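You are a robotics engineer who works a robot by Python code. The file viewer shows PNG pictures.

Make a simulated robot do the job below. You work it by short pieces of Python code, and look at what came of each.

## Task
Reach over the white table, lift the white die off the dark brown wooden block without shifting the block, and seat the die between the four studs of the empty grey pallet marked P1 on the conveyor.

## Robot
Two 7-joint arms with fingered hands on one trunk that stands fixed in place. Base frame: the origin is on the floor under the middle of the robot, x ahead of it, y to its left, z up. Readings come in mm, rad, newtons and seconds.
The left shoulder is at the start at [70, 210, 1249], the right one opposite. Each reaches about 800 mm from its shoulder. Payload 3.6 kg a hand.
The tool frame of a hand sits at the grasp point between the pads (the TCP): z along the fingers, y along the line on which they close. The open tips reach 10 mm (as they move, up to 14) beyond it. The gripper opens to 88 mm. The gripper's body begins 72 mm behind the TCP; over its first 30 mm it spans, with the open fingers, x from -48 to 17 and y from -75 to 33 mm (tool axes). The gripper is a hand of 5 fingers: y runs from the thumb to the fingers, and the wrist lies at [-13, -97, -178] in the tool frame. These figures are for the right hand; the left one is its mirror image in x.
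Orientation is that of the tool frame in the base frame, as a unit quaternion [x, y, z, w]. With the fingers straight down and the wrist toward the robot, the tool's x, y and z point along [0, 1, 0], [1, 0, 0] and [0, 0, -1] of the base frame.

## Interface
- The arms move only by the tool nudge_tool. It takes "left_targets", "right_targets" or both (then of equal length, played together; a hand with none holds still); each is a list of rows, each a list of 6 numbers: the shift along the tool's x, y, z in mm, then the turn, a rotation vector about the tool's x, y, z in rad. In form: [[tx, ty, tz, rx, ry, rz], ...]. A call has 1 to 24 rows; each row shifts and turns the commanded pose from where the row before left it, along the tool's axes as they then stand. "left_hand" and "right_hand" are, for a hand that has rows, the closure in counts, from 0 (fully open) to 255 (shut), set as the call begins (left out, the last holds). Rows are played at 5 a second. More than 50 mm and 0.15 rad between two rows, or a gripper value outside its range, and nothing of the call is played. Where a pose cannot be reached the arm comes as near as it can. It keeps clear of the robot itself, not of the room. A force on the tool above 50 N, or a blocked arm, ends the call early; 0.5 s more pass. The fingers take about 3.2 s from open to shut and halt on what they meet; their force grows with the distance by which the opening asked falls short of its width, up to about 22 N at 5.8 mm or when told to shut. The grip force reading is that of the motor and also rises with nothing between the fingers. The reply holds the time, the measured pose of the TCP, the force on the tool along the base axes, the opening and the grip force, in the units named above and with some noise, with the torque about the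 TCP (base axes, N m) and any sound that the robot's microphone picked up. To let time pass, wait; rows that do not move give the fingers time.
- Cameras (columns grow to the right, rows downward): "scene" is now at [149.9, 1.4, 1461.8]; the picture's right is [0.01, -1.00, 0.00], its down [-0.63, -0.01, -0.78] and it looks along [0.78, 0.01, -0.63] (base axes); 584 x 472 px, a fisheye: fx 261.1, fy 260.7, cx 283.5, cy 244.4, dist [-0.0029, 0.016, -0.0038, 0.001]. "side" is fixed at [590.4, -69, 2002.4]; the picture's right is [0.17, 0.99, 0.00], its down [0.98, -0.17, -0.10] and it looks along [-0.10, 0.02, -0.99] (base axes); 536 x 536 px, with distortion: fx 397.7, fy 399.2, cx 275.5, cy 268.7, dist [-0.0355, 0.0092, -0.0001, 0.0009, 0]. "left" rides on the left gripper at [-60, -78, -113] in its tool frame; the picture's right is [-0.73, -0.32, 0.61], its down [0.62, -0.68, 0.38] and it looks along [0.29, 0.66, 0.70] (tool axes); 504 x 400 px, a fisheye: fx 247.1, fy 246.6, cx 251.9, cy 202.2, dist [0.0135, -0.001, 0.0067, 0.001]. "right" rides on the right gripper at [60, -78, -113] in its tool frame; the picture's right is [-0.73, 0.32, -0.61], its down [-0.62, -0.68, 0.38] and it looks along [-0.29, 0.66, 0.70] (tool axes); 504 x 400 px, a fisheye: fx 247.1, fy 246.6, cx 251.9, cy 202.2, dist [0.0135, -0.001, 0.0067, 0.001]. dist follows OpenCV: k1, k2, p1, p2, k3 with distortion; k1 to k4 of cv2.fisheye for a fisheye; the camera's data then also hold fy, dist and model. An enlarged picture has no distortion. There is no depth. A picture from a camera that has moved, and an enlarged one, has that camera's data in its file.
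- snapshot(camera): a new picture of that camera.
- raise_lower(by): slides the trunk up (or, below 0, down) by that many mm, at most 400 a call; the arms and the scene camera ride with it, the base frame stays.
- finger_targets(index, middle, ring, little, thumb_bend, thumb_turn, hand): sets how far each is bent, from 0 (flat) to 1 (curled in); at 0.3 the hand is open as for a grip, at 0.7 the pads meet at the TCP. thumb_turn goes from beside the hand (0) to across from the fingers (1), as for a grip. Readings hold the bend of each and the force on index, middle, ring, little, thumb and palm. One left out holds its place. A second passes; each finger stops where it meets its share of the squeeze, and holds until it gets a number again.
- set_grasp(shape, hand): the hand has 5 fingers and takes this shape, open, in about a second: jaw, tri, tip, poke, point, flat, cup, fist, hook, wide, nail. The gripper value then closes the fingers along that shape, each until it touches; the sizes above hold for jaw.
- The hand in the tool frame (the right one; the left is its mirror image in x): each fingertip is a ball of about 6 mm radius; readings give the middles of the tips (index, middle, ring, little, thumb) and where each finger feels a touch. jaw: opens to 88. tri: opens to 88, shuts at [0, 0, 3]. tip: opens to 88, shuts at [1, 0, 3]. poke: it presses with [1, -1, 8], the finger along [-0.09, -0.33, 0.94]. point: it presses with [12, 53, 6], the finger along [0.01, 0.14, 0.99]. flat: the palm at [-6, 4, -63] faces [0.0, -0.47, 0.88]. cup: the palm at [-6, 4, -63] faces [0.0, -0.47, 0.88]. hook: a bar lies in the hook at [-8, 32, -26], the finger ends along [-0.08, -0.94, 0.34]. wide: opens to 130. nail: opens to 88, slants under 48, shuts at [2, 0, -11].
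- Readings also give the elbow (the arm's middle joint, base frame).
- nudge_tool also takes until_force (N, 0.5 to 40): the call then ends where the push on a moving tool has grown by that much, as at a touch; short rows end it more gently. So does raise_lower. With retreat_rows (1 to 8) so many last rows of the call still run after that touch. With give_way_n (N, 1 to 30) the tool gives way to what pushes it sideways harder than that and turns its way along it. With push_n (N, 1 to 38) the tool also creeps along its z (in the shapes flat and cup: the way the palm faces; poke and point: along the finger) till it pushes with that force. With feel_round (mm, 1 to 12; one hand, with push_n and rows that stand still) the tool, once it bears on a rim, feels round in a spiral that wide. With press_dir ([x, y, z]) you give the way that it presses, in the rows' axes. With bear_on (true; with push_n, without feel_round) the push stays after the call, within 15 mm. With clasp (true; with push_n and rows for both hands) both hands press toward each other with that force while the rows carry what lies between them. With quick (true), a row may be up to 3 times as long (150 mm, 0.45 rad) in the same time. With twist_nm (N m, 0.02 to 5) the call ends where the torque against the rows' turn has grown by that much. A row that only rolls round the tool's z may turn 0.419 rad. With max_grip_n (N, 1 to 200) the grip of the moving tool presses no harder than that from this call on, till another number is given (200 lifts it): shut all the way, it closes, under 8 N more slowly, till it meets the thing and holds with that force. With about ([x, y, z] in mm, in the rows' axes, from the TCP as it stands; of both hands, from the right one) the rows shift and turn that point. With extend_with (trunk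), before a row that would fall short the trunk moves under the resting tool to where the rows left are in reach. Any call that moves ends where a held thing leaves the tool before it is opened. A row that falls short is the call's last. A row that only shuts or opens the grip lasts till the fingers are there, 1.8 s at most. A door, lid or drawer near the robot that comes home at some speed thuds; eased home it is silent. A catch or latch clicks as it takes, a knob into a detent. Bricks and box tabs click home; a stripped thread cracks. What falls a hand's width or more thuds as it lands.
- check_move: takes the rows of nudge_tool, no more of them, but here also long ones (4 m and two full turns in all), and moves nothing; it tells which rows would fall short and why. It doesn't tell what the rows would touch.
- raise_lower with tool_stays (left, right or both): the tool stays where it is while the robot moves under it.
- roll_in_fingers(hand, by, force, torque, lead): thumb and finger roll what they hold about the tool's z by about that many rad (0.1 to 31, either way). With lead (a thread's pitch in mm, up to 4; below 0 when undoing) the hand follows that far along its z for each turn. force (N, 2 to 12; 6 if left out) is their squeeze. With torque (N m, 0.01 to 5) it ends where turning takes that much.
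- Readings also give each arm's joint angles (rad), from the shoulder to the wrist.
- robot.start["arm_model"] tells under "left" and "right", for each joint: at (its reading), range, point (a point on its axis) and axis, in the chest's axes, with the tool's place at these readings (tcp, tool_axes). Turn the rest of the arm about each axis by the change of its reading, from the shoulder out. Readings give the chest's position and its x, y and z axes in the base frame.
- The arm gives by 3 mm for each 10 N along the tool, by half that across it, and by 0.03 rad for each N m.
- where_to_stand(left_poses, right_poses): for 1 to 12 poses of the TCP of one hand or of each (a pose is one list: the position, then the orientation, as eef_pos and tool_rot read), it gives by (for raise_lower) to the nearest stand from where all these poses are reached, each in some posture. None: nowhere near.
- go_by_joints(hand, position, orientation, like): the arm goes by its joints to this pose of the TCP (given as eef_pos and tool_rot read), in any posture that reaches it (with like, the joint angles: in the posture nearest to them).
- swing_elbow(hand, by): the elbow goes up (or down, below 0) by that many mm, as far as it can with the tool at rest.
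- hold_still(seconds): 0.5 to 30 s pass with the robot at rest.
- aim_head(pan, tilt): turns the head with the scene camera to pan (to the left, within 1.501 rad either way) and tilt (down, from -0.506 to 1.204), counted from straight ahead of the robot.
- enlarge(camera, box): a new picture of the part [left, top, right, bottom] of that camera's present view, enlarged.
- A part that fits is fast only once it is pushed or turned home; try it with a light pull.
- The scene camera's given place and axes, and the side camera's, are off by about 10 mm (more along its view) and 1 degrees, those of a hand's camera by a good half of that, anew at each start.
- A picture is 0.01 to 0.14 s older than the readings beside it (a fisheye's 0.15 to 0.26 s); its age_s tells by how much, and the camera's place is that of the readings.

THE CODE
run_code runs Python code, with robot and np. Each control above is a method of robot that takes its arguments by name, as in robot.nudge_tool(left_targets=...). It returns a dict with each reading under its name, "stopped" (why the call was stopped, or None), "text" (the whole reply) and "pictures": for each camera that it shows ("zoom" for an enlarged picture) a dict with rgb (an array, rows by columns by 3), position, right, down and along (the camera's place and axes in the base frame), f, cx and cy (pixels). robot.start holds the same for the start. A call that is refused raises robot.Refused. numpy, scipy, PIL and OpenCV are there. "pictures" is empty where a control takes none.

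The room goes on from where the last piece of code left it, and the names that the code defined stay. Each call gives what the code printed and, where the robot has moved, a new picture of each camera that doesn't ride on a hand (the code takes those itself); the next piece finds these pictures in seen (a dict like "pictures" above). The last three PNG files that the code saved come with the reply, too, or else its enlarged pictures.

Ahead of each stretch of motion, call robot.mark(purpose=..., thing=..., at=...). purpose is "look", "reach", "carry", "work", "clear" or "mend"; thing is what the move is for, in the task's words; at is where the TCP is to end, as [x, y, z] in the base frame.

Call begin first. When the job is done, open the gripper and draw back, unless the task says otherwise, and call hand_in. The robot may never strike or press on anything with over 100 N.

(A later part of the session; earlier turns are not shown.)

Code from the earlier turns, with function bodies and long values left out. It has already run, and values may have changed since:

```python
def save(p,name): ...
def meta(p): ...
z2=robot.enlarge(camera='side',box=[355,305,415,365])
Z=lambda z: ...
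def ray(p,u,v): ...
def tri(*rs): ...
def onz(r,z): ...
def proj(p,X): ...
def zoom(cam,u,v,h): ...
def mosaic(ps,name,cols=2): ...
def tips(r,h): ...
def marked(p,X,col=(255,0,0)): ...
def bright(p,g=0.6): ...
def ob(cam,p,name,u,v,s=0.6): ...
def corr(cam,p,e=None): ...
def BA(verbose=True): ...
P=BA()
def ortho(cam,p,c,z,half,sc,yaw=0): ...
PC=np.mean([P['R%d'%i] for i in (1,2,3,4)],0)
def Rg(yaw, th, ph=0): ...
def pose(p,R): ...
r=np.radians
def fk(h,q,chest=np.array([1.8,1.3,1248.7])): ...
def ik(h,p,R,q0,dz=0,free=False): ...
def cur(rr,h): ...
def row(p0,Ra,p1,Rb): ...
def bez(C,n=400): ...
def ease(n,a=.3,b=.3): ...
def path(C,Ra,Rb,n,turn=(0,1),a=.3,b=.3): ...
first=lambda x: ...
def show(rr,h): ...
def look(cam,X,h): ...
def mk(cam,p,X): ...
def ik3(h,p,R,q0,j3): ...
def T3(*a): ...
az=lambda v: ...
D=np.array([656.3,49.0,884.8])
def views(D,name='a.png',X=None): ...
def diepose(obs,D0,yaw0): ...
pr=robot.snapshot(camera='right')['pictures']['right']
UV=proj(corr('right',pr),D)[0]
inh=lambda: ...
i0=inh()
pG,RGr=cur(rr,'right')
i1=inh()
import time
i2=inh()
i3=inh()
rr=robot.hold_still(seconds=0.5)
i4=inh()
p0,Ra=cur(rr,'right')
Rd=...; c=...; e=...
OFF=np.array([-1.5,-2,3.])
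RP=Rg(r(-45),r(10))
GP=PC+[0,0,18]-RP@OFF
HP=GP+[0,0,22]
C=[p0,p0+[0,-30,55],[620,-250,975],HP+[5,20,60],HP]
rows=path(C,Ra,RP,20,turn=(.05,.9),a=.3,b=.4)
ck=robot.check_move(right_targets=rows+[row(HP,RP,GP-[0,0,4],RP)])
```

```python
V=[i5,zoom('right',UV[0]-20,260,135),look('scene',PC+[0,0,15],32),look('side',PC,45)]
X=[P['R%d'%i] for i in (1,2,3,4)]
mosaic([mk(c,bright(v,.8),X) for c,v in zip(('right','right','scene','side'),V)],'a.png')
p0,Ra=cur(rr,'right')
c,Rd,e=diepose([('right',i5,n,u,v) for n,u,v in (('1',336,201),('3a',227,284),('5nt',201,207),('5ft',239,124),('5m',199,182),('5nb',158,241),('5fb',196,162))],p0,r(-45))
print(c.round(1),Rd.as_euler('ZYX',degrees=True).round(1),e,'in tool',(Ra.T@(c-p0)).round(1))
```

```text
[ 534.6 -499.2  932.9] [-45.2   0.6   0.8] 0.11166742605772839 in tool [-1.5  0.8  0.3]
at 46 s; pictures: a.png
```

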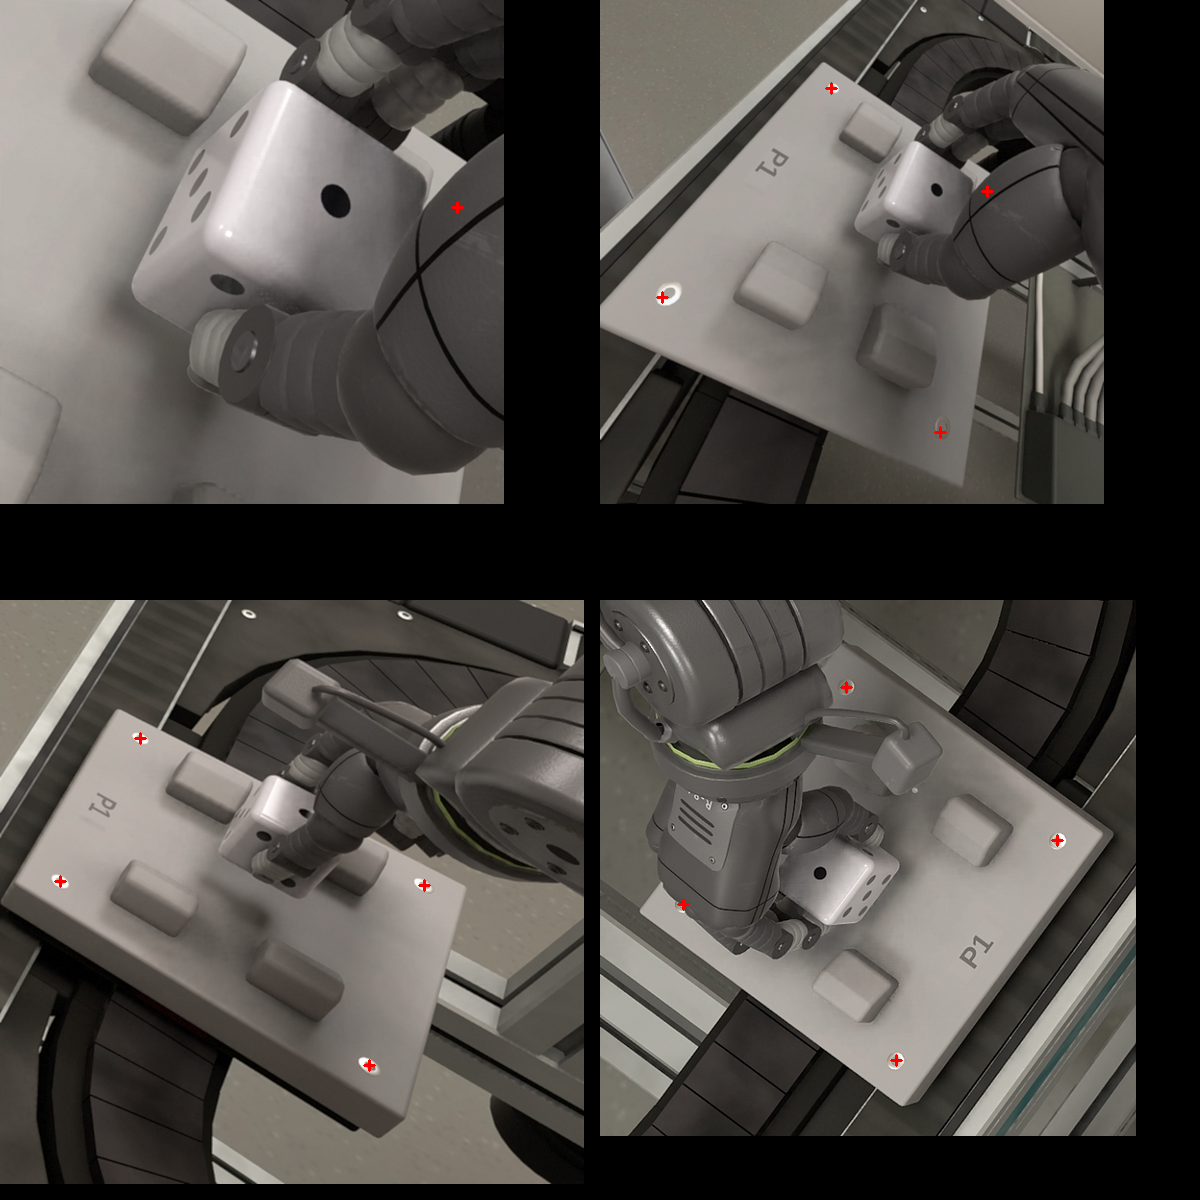

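```python
pip,e=T3(('scene',V[2],304,211),('side',V[3],220,273));print(pip,e)
dxy=PC[:2]-pip[:2];gap=pip[2]-36-PC[2];print(dxy,gap)
assert np.linalg.norm(dxy)<7 and 15<gap<28
steps=[[*(dxy*.4),-4],[*(dxy*.4),-4.5],[*(dxy*.2),-4.5],[0,0,-3]]+[[0,0,-1.5]]*8
rows=[list(map(float,Ra.T@np.array(s)))+[0,0,0] for s in steps]
rr=robot.nudge_tool(right_targets=rows,until_force=3)
show(rr,'right')
V=[inh(),zoom('right',UV[0]-20,260,135),look('scene',PC+[0,0,15],32),look('side',PC,45)]
mosaic([bright(v,.8) for v in V],'a.png')
```

```text
[ 534.  -495.6  952. ] [0.6, 0.6]
[ 0.2152975  -0.12006408] 23.668118135110262
t 50.6 stopped stopped in row 12 (right hand): the force on the tool changed by as much as was asked; the commanded pose now lies on the row's line, as far along as the tool got
  eef_pos [536.0, -498.0, 910.7]
  tool_rot [0.921, 0.38, 0.081, -0.035]
  wrist_force [0.2, 0.0, 0.2]
  width 24.2
  gripper_force 21.9
  finger forces [11.4, 11.0, 0.0, 0.0, 22.3, 0.0]
  fingertips [[6.9, 19.0, 3.0], [-6.0, 19.3, 2.5], [-22.0, -3.8, -55.1], [-31.1, -4.9, -58.7], [0.7, -24.2, 2.9]]
  joint angles [1.215, 1.302, -1.658, 1.534, 0.785, -0.771, 1.524]
  elbow [170.7, -499.9, 1211.7]
  chest [4.6, -0.0, 1249.7] ["right joints allow a turn about the tool's z of: [1.745, -0.524]", "stopped in row 12 (right hand): the force on the tool changed by as much as was asked; the commanded pose now lies on the row's line, as far along as the tool got"] [('right_touch', [[7.0, 16.7, 2.9], [-5.7, 15.9, 2.7], None, None, [-0.4, -20.1, 3.7]])]
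at 51 s; pictures: scene, side, a.png
```

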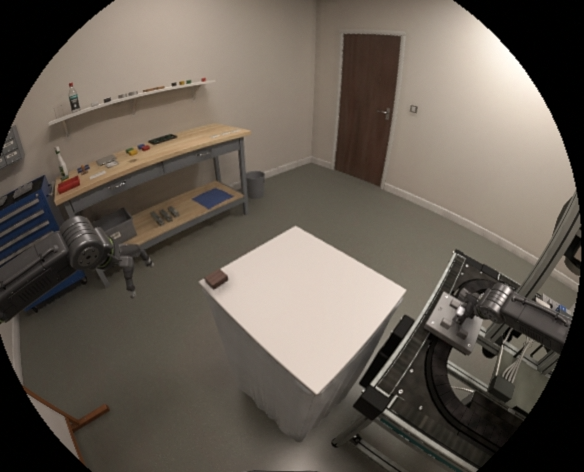

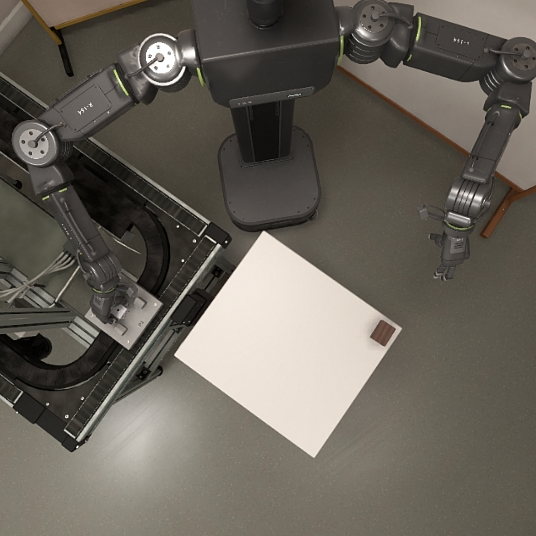

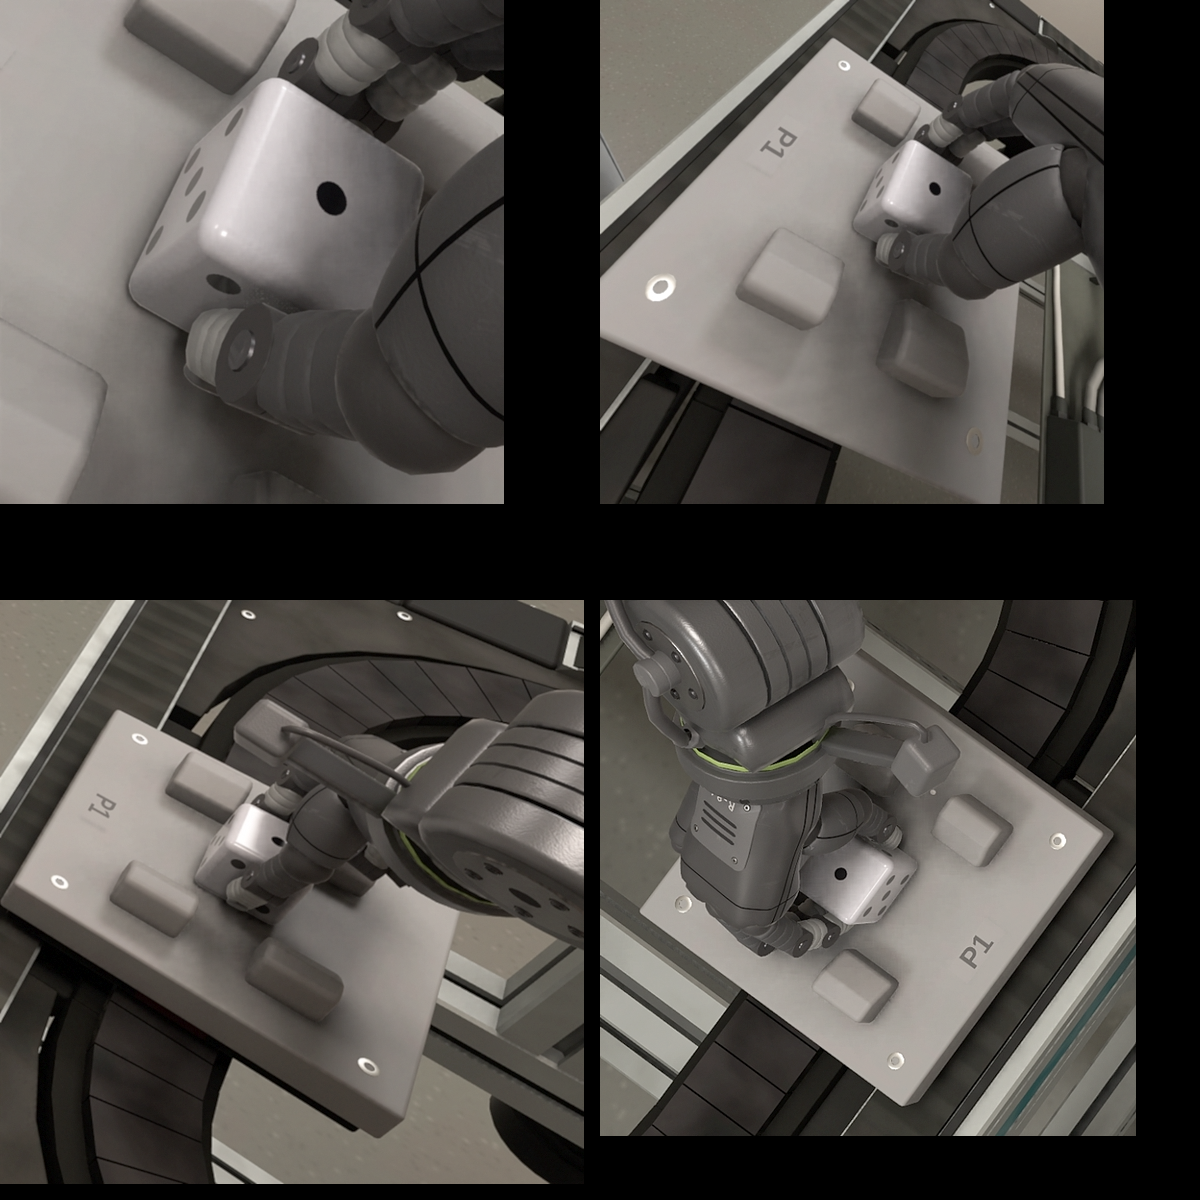

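```python
pip,e=T3(('scene',V[2],278,240),('side',V[3],240,274));print(pip,e,pip-PC)
assert abs(pip[2]-PC[2]-36)<3
p0,Ra=cur(rr,'right');E2=np.array([500,-350,1060.])
robot.mark(purpose='clear',thing='white die',at=E2.tolist())
rr=robot.nudge_tool(right_targets=[[0]*6],right_hand=108)
show(rr,'right')
V=[inh(),zoom('right',UV[0]-20,260,135),look('scene',PC+[0,0,15],32),look('side',PC,45)]
mosaic([bright(v,.8) for v in V],'a.png')
```

```text
[ 534.6 -496.   928.6] [0.3, 0.3] [ 0.3847025  -0.27993592 36.26811814]
t 52.8 stopped None
  eef_pos [535.4, -496.4, 911.6]
  tool_rot [0.921, 0.38, 0.081, -0.034]
  wrist_force [0.5, -0.9, 0.3]
  width 51.8
  gripper_force 0.1
  finger forces [0.0, 0.0, 0.1, 0.0, 0.1, 0.0]
  fingertips [[7.1, 30.9, 3.5], [-8.0, 30.7, 3.3], [-20.9, -6.2, -46.8], [-29.9, -6.6, -53.6], [-0.2, -32.8, 2.4]]
  joint angles [1.213, 1.302, -1.658, 1.538, 0.782, -0.773, 1.529]
  elbow [170.7, -499.9, 1211.7]
  chest [4.6, -0.0, 1249.7] ["right joints allow a turn about the tool's z of: [1.745, -0.524]"] []
at 53 s; pictures: scene, side, a.png
```

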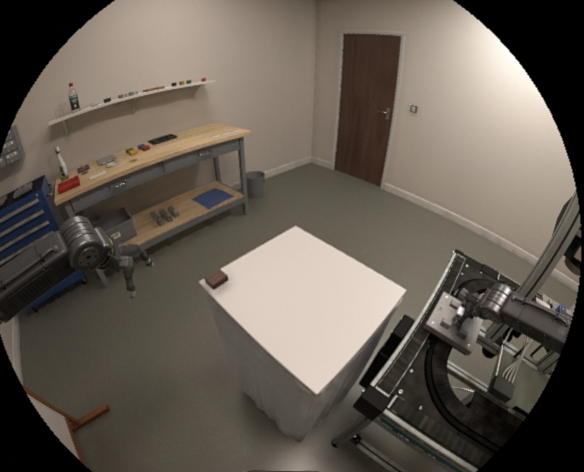

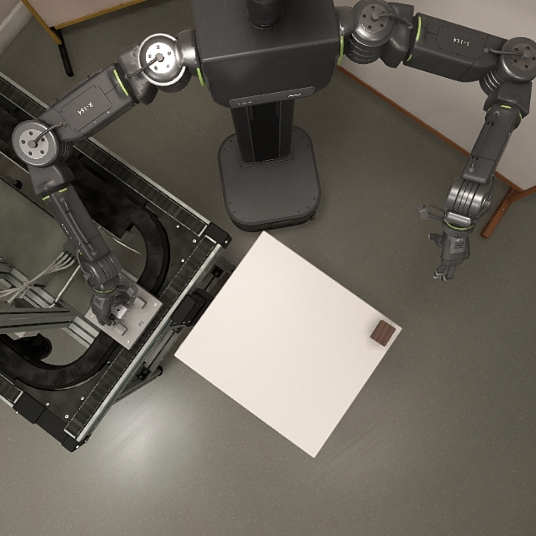

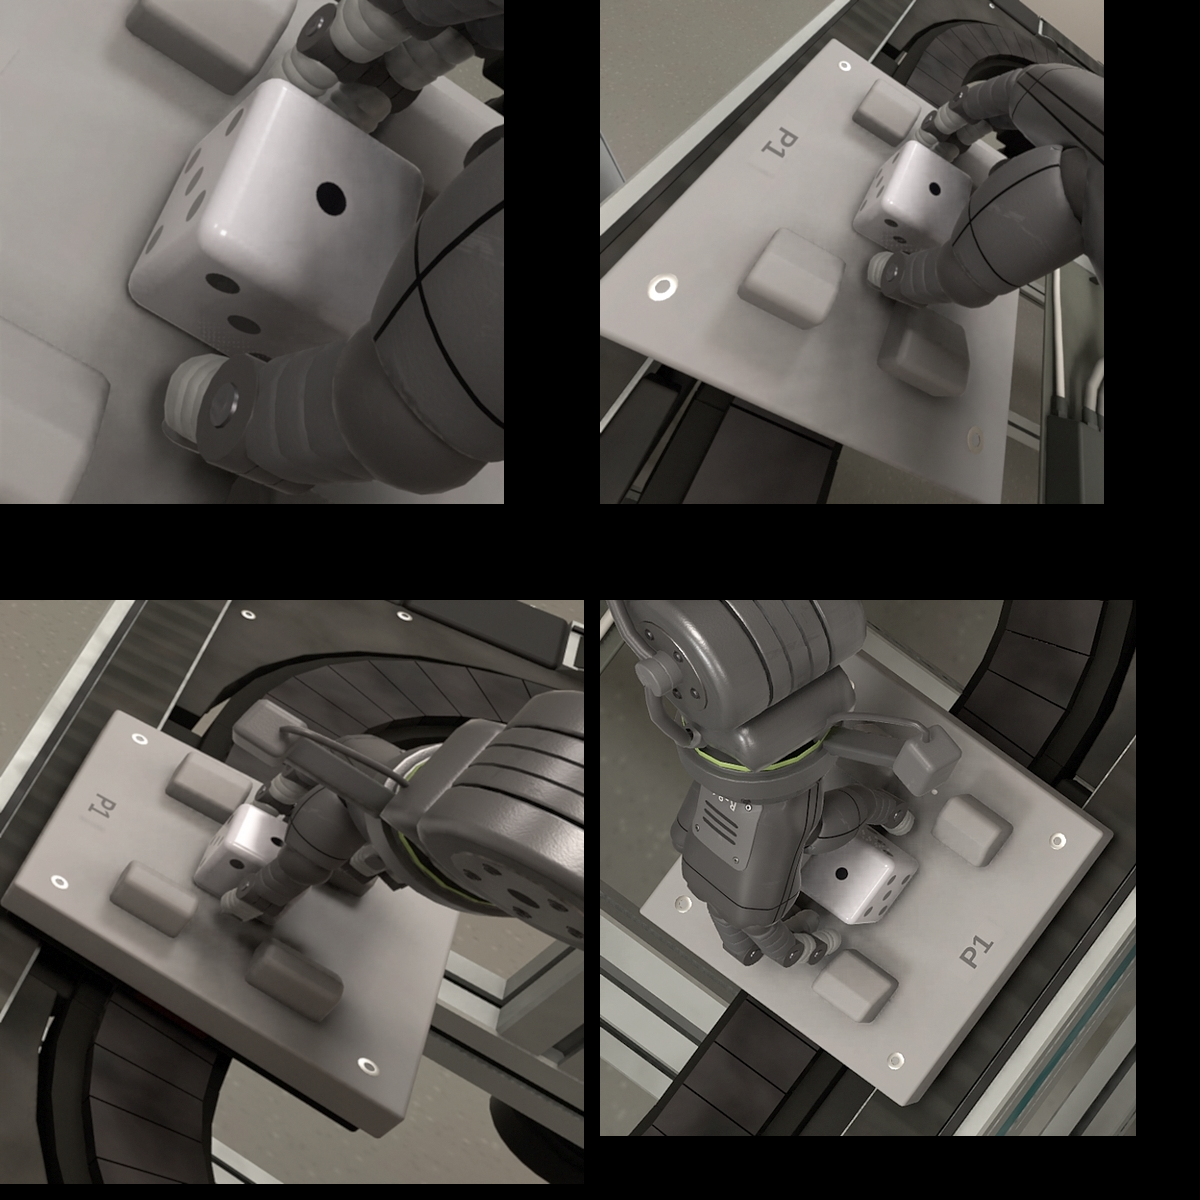

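```python
p0,Ra=cur(rr,'right');E2=np.array([500,-360,1100.])
C=[p0,p0+[0,0,60],p0+[0,0,110],p0+[0,10,150],E2]
rows=path(C,Ra,Rg(r(-25),r(10),r(10)),9,turn=(.3,1))
ck=robot.check_move(right_targets=rows);print(first(ck))
assert first(ck)=='every row is in reach'
robot.mark(purpose='clear',thing='white die',at=E2.tolist())
rr=robot.nudge_tool(right_targets=rows,right_hand=0);show(rr,'right')
f1=look('scene',PC+[0,0,15],32);f2=look('side',PC,45);f3=Z(robot.enlarge(camera='side',box=[355,305,415,365]))
mosaic([f1,f2,Z(z2),f3],'a.png')
```

```text
every row is in reach
t 57.5 stopped None
  eef_pos [499.0, -361.6, 1099.7]
  tool_rot [0.832, 0.54, 0.12, 0.028]
  wrist_force [0.1, -0.4, -0.6]
  width 84.8
  gripper_force 0.0
  finger forces [0.0, 0.0, 0.0, 0.1, 0.1, 0.0]
  fingertips [[7.0, 48.8, 3.2], [-6.0, 50.1, 3.9], [-20.9, -6.2, -46.8], [-30.5, -6.5, -51.6], [0.0, -49.6, 0.3]]
  joint angles [1.415, 1.489, -1.4, 2.197, 0.838, -1.141, 1.344]
  elbow [123.2, -512.5, 1246.5]
  chest [4.4, 0.2, 1249.7] ["right joints allow a turn about the tool's z of: [0.349, -2.094]"] []
at 58 s; pictures: scene, side, a.png
```

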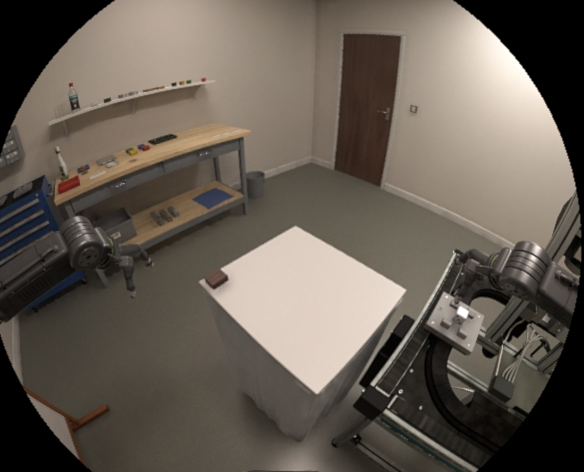

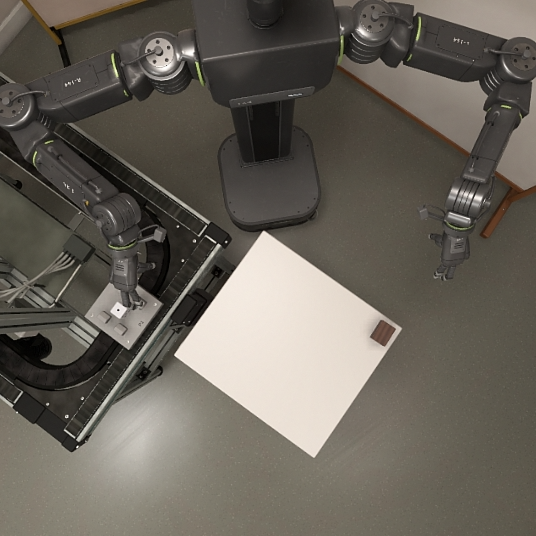

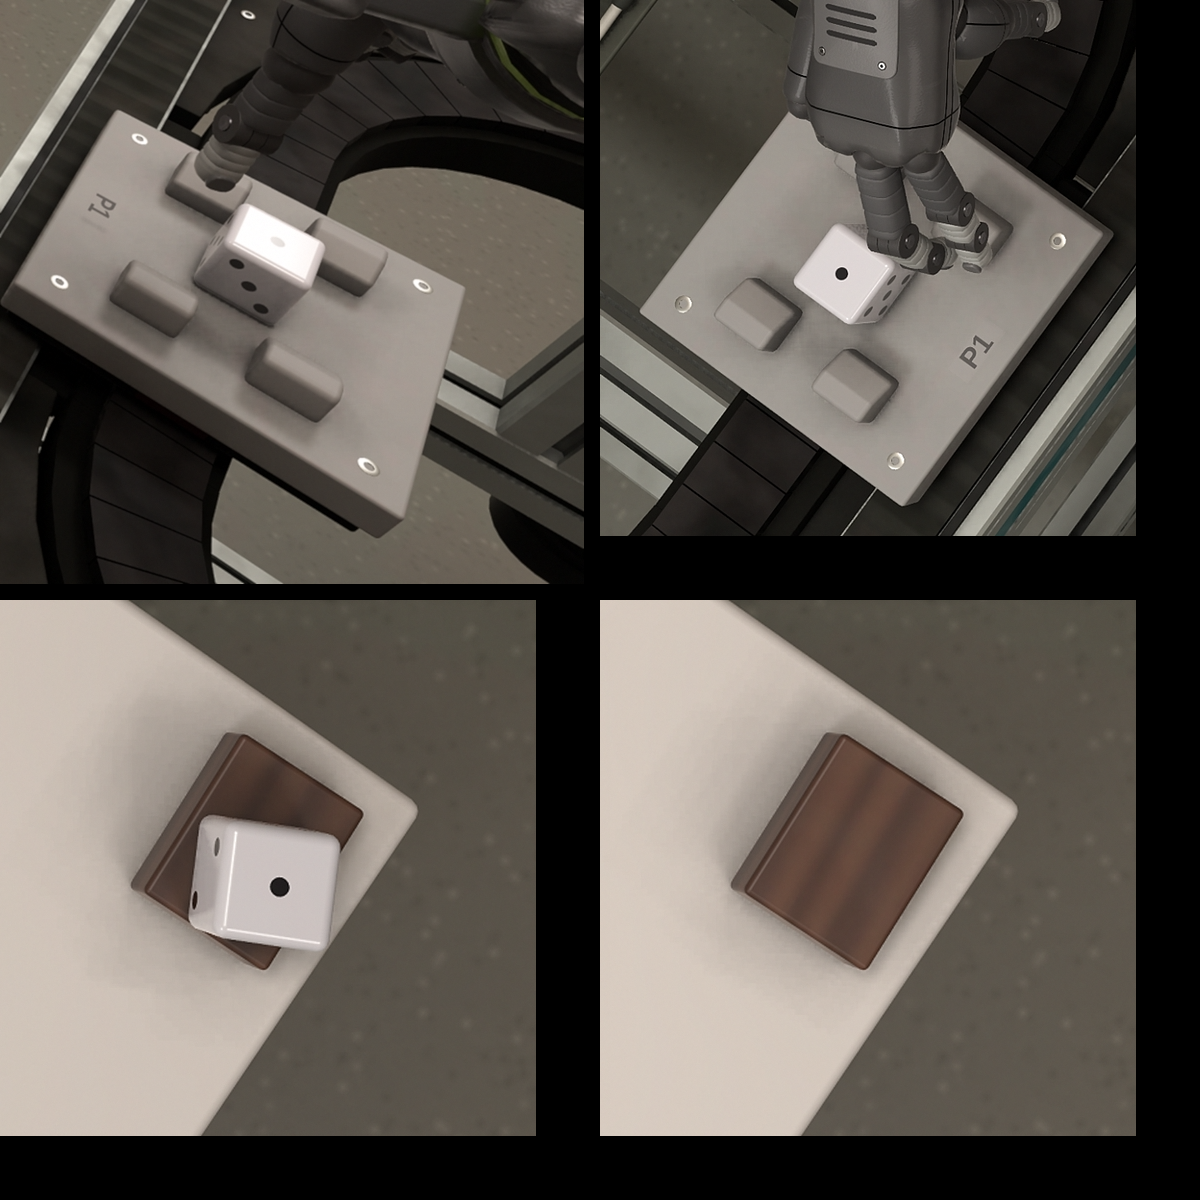

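Request:
hand_in()

```text
Handed in.
```

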